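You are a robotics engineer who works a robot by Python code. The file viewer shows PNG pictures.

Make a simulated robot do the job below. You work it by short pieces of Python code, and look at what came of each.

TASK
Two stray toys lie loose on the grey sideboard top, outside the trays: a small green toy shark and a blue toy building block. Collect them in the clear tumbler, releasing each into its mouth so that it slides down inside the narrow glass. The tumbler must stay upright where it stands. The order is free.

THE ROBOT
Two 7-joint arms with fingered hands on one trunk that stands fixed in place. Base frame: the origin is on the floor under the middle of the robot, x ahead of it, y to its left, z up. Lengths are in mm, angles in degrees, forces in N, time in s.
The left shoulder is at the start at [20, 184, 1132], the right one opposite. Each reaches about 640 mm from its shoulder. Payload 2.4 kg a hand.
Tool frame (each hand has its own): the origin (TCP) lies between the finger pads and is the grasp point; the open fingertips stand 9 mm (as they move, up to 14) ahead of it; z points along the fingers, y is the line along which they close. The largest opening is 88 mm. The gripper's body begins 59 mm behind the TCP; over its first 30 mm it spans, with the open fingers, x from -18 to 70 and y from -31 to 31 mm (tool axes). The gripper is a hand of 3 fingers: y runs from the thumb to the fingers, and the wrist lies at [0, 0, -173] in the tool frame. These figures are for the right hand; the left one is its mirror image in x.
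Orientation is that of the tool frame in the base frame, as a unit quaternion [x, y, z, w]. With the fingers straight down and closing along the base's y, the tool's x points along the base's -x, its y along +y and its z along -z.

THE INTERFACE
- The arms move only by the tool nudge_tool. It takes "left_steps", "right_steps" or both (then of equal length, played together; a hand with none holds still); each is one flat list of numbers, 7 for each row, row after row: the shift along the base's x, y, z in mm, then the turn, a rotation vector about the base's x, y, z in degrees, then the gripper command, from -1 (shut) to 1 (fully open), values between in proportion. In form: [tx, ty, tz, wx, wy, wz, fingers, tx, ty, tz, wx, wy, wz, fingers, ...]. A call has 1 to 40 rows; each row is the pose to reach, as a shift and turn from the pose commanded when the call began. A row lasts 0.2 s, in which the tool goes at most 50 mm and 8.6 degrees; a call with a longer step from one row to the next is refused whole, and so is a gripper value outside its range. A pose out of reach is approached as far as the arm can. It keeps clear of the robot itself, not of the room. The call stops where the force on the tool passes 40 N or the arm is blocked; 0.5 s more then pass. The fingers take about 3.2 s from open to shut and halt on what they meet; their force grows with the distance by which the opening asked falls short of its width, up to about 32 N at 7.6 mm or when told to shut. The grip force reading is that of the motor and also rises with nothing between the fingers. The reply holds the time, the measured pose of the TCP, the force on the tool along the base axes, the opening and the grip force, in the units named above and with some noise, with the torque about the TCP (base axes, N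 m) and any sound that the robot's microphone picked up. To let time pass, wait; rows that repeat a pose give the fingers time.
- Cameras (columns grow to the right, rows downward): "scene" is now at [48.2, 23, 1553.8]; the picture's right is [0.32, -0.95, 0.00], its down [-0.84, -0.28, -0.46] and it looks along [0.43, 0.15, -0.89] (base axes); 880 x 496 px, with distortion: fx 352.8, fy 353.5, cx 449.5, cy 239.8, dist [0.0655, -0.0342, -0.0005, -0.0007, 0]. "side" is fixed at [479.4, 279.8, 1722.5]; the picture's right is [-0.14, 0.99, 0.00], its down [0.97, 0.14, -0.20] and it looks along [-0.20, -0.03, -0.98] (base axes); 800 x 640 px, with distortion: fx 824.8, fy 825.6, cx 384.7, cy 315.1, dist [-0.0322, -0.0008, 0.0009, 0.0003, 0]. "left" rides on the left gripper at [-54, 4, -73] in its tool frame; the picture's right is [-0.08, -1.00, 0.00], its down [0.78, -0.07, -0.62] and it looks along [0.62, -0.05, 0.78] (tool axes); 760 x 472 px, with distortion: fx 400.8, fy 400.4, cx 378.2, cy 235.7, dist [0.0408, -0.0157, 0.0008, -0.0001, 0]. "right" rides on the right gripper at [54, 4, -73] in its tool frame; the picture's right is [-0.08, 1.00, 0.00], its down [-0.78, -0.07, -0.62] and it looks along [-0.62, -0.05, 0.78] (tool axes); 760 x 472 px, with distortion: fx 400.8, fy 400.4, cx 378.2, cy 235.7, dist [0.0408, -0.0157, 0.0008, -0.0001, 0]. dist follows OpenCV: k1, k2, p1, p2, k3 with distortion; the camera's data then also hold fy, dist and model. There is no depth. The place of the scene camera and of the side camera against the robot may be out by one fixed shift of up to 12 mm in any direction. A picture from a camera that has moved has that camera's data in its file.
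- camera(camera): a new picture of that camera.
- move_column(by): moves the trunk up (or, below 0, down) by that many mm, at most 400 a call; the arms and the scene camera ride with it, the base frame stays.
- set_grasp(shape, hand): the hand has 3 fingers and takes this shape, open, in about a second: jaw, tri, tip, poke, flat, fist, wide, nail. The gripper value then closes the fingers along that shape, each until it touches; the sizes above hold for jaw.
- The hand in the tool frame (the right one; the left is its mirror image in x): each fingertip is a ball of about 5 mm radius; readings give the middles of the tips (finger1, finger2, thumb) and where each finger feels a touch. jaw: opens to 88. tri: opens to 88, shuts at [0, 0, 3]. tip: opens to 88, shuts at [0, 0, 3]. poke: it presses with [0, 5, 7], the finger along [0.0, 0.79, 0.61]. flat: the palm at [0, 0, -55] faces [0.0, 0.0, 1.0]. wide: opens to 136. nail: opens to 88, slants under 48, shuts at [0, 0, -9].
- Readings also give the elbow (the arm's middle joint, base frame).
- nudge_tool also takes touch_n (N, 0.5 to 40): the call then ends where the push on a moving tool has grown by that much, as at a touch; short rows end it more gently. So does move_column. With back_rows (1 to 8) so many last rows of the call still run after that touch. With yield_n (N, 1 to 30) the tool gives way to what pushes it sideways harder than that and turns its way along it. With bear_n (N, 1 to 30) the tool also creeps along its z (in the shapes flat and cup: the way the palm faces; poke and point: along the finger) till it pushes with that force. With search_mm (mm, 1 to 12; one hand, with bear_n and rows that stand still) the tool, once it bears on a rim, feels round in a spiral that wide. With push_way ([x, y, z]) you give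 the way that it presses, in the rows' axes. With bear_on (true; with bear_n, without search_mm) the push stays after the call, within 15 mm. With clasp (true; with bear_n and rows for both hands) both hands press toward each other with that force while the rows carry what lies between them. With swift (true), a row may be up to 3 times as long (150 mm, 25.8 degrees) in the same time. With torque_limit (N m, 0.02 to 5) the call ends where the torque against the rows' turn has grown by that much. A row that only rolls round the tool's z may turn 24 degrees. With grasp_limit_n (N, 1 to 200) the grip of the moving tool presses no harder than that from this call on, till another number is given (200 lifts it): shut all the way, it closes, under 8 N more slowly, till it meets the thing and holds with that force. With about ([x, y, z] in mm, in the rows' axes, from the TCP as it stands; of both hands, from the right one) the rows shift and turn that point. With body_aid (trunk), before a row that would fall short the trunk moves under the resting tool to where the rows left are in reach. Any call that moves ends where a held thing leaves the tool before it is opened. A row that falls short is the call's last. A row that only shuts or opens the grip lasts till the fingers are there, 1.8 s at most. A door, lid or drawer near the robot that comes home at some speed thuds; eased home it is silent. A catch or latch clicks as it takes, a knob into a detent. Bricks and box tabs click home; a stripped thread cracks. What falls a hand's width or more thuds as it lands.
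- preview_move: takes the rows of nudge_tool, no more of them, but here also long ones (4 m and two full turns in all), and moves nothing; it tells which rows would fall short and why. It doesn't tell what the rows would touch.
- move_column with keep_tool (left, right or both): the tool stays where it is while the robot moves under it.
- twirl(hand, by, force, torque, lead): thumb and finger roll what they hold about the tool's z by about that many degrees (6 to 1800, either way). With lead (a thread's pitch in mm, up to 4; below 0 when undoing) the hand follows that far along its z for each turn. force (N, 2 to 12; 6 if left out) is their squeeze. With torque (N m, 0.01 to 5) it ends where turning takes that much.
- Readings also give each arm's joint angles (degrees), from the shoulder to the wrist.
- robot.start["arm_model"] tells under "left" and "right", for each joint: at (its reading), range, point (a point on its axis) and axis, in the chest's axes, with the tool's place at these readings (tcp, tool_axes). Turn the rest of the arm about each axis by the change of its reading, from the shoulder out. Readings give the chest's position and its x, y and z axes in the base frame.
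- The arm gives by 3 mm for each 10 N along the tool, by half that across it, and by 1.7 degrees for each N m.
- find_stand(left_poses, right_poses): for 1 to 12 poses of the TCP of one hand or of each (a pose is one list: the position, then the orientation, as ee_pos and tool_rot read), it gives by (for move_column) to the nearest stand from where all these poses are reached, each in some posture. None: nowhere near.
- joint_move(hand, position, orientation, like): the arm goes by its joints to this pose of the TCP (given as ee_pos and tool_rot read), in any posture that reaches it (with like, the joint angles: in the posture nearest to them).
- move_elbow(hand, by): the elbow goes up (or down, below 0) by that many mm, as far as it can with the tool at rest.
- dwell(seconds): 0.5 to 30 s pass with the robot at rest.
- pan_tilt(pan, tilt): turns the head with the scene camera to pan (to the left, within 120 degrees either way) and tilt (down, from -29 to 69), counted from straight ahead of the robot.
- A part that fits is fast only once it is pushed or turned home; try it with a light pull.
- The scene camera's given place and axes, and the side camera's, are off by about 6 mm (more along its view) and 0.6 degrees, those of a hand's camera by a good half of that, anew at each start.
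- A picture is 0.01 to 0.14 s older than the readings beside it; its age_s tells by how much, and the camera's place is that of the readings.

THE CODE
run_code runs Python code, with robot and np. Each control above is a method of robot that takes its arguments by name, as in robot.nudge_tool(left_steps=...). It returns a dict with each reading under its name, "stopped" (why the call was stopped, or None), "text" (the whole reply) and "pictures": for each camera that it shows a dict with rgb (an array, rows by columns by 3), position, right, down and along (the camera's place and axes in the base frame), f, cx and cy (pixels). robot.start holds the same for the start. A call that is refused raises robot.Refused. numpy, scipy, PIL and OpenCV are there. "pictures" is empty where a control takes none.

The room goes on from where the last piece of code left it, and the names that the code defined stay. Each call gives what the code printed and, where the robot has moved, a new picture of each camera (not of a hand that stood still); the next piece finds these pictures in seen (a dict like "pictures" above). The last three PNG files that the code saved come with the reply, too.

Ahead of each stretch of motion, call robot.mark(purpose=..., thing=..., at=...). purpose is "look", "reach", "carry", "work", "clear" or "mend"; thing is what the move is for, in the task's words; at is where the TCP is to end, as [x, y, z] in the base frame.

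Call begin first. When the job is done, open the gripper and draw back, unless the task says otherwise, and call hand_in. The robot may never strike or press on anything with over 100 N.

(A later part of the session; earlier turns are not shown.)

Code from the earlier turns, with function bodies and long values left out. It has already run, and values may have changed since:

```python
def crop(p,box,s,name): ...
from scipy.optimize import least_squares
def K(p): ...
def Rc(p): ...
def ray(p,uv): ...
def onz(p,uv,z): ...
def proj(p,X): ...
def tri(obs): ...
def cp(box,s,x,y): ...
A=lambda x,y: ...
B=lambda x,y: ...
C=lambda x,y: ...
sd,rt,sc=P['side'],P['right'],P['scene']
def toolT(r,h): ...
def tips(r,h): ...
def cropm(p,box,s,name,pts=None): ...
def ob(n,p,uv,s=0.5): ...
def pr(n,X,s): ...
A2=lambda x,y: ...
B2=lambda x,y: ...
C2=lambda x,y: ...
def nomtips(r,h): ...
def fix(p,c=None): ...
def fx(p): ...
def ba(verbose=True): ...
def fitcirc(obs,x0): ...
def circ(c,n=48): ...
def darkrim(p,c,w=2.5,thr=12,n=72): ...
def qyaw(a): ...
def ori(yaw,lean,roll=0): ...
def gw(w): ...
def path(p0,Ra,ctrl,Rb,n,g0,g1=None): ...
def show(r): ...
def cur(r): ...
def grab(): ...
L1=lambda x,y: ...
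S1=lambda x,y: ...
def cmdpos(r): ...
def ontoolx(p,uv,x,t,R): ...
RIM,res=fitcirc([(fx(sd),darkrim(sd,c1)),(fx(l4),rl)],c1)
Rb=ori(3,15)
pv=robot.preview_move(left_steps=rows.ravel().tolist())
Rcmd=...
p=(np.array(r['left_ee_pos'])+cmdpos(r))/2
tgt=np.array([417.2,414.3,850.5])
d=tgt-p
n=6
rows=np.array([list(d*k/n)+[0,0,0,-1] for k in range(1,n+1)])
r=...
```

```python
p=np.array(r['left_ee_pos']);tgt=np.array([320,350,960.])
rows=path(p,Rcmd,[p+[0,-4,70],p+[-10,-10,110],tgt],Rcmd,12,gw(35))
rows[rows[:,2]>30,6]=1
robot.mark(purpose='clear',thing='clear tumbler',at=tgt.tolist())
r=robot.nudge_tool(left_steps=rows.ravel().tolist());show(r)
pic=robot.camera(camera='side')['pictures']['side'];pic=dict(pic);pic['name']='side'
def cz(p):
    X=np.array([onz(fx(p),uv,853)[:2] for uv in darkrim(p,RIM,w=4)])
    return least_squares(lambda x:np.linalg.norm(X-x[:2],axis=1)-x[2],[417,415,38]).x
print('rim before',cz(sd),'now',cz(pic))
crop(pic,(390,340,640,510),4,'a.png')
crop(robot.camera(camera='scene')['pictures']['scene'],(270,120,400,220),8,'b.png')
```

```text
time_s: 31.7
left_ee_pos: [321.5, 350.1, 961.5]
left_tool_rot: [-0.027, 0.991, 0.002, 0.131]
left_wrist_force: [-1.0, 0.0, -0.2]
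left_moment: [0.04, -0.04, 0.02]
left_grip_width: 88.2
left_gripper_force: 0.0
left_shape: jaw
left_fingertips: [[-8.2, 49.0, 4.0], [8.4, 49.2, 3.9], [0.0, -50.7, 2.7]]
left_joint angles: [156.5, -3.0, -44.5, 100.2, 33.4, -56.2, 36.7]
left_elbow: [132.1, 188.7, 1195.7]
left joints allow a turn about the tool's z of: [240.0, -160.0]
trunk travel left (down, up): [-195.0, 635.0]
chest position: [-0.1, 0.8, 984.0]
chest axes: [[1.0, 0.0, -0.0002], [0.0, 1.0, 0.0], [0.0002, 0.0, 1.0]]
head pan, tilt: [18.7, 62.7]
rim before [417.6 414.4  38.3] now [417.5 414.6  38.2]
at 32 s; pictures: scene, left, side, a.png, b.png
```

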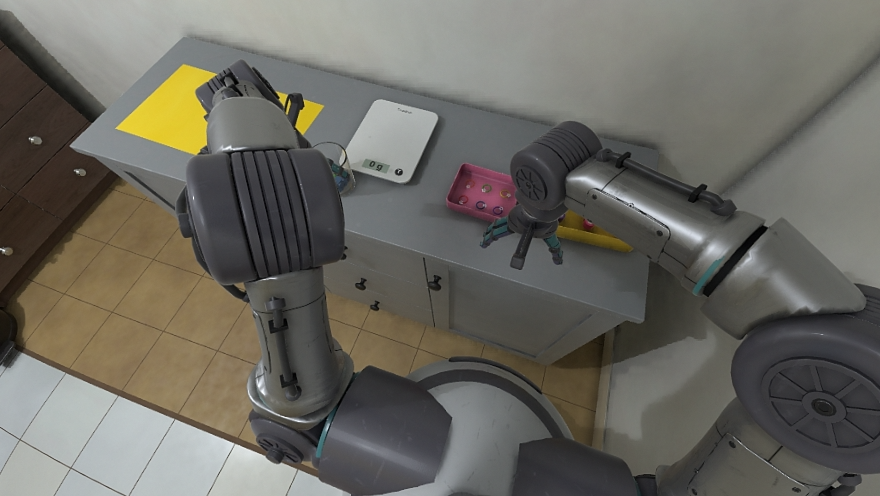

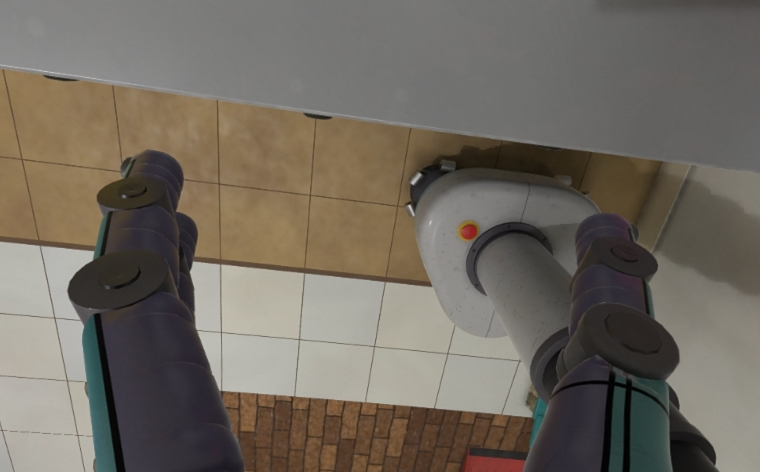

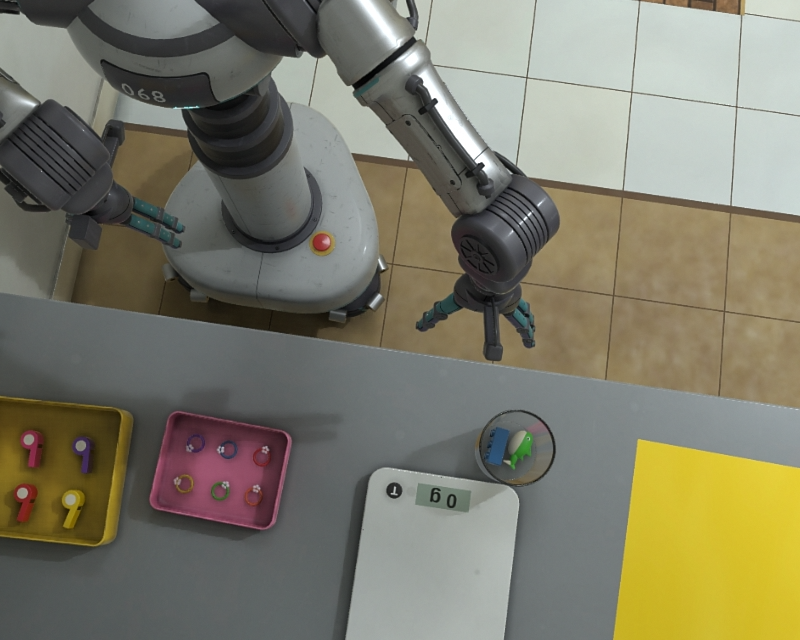

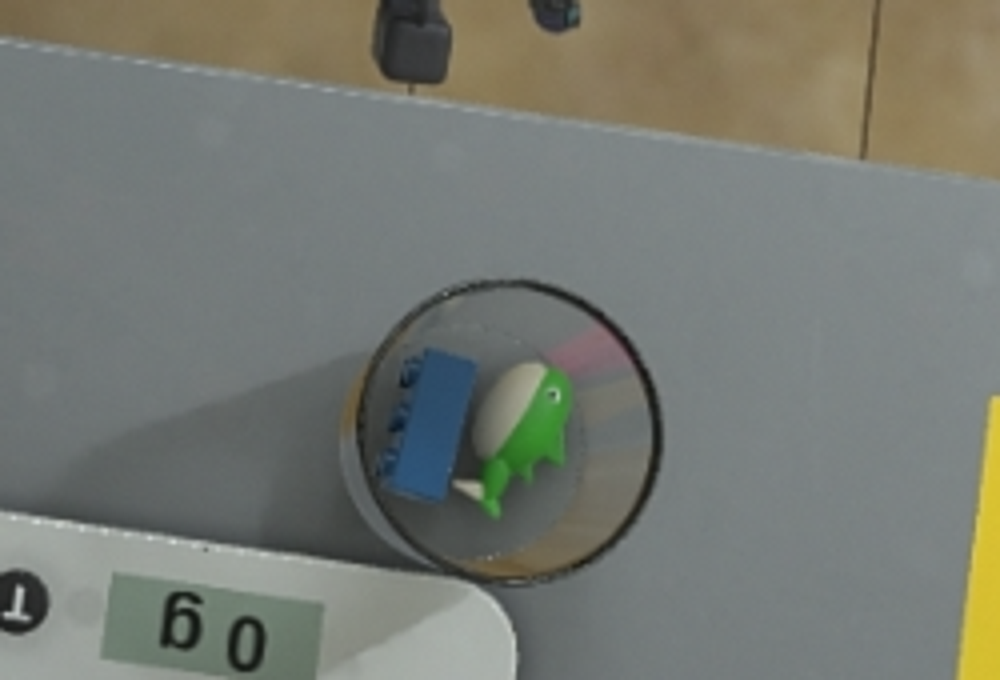

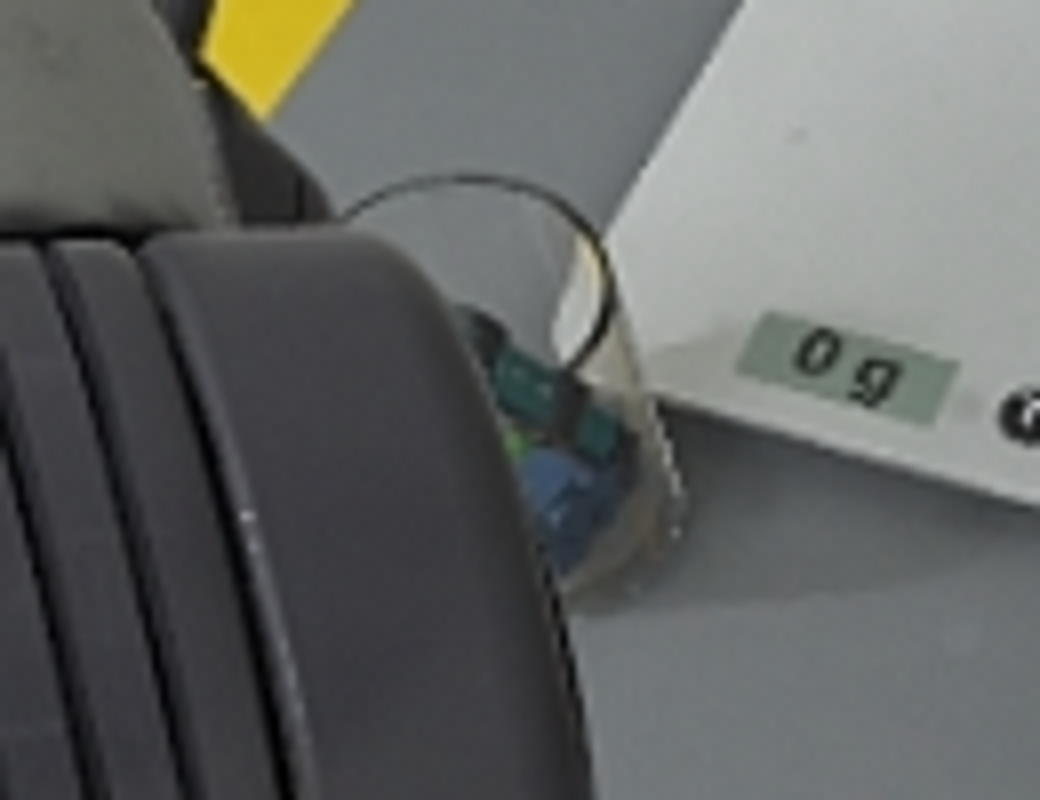

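Request:
hand_in()

```text
Handed in.
```

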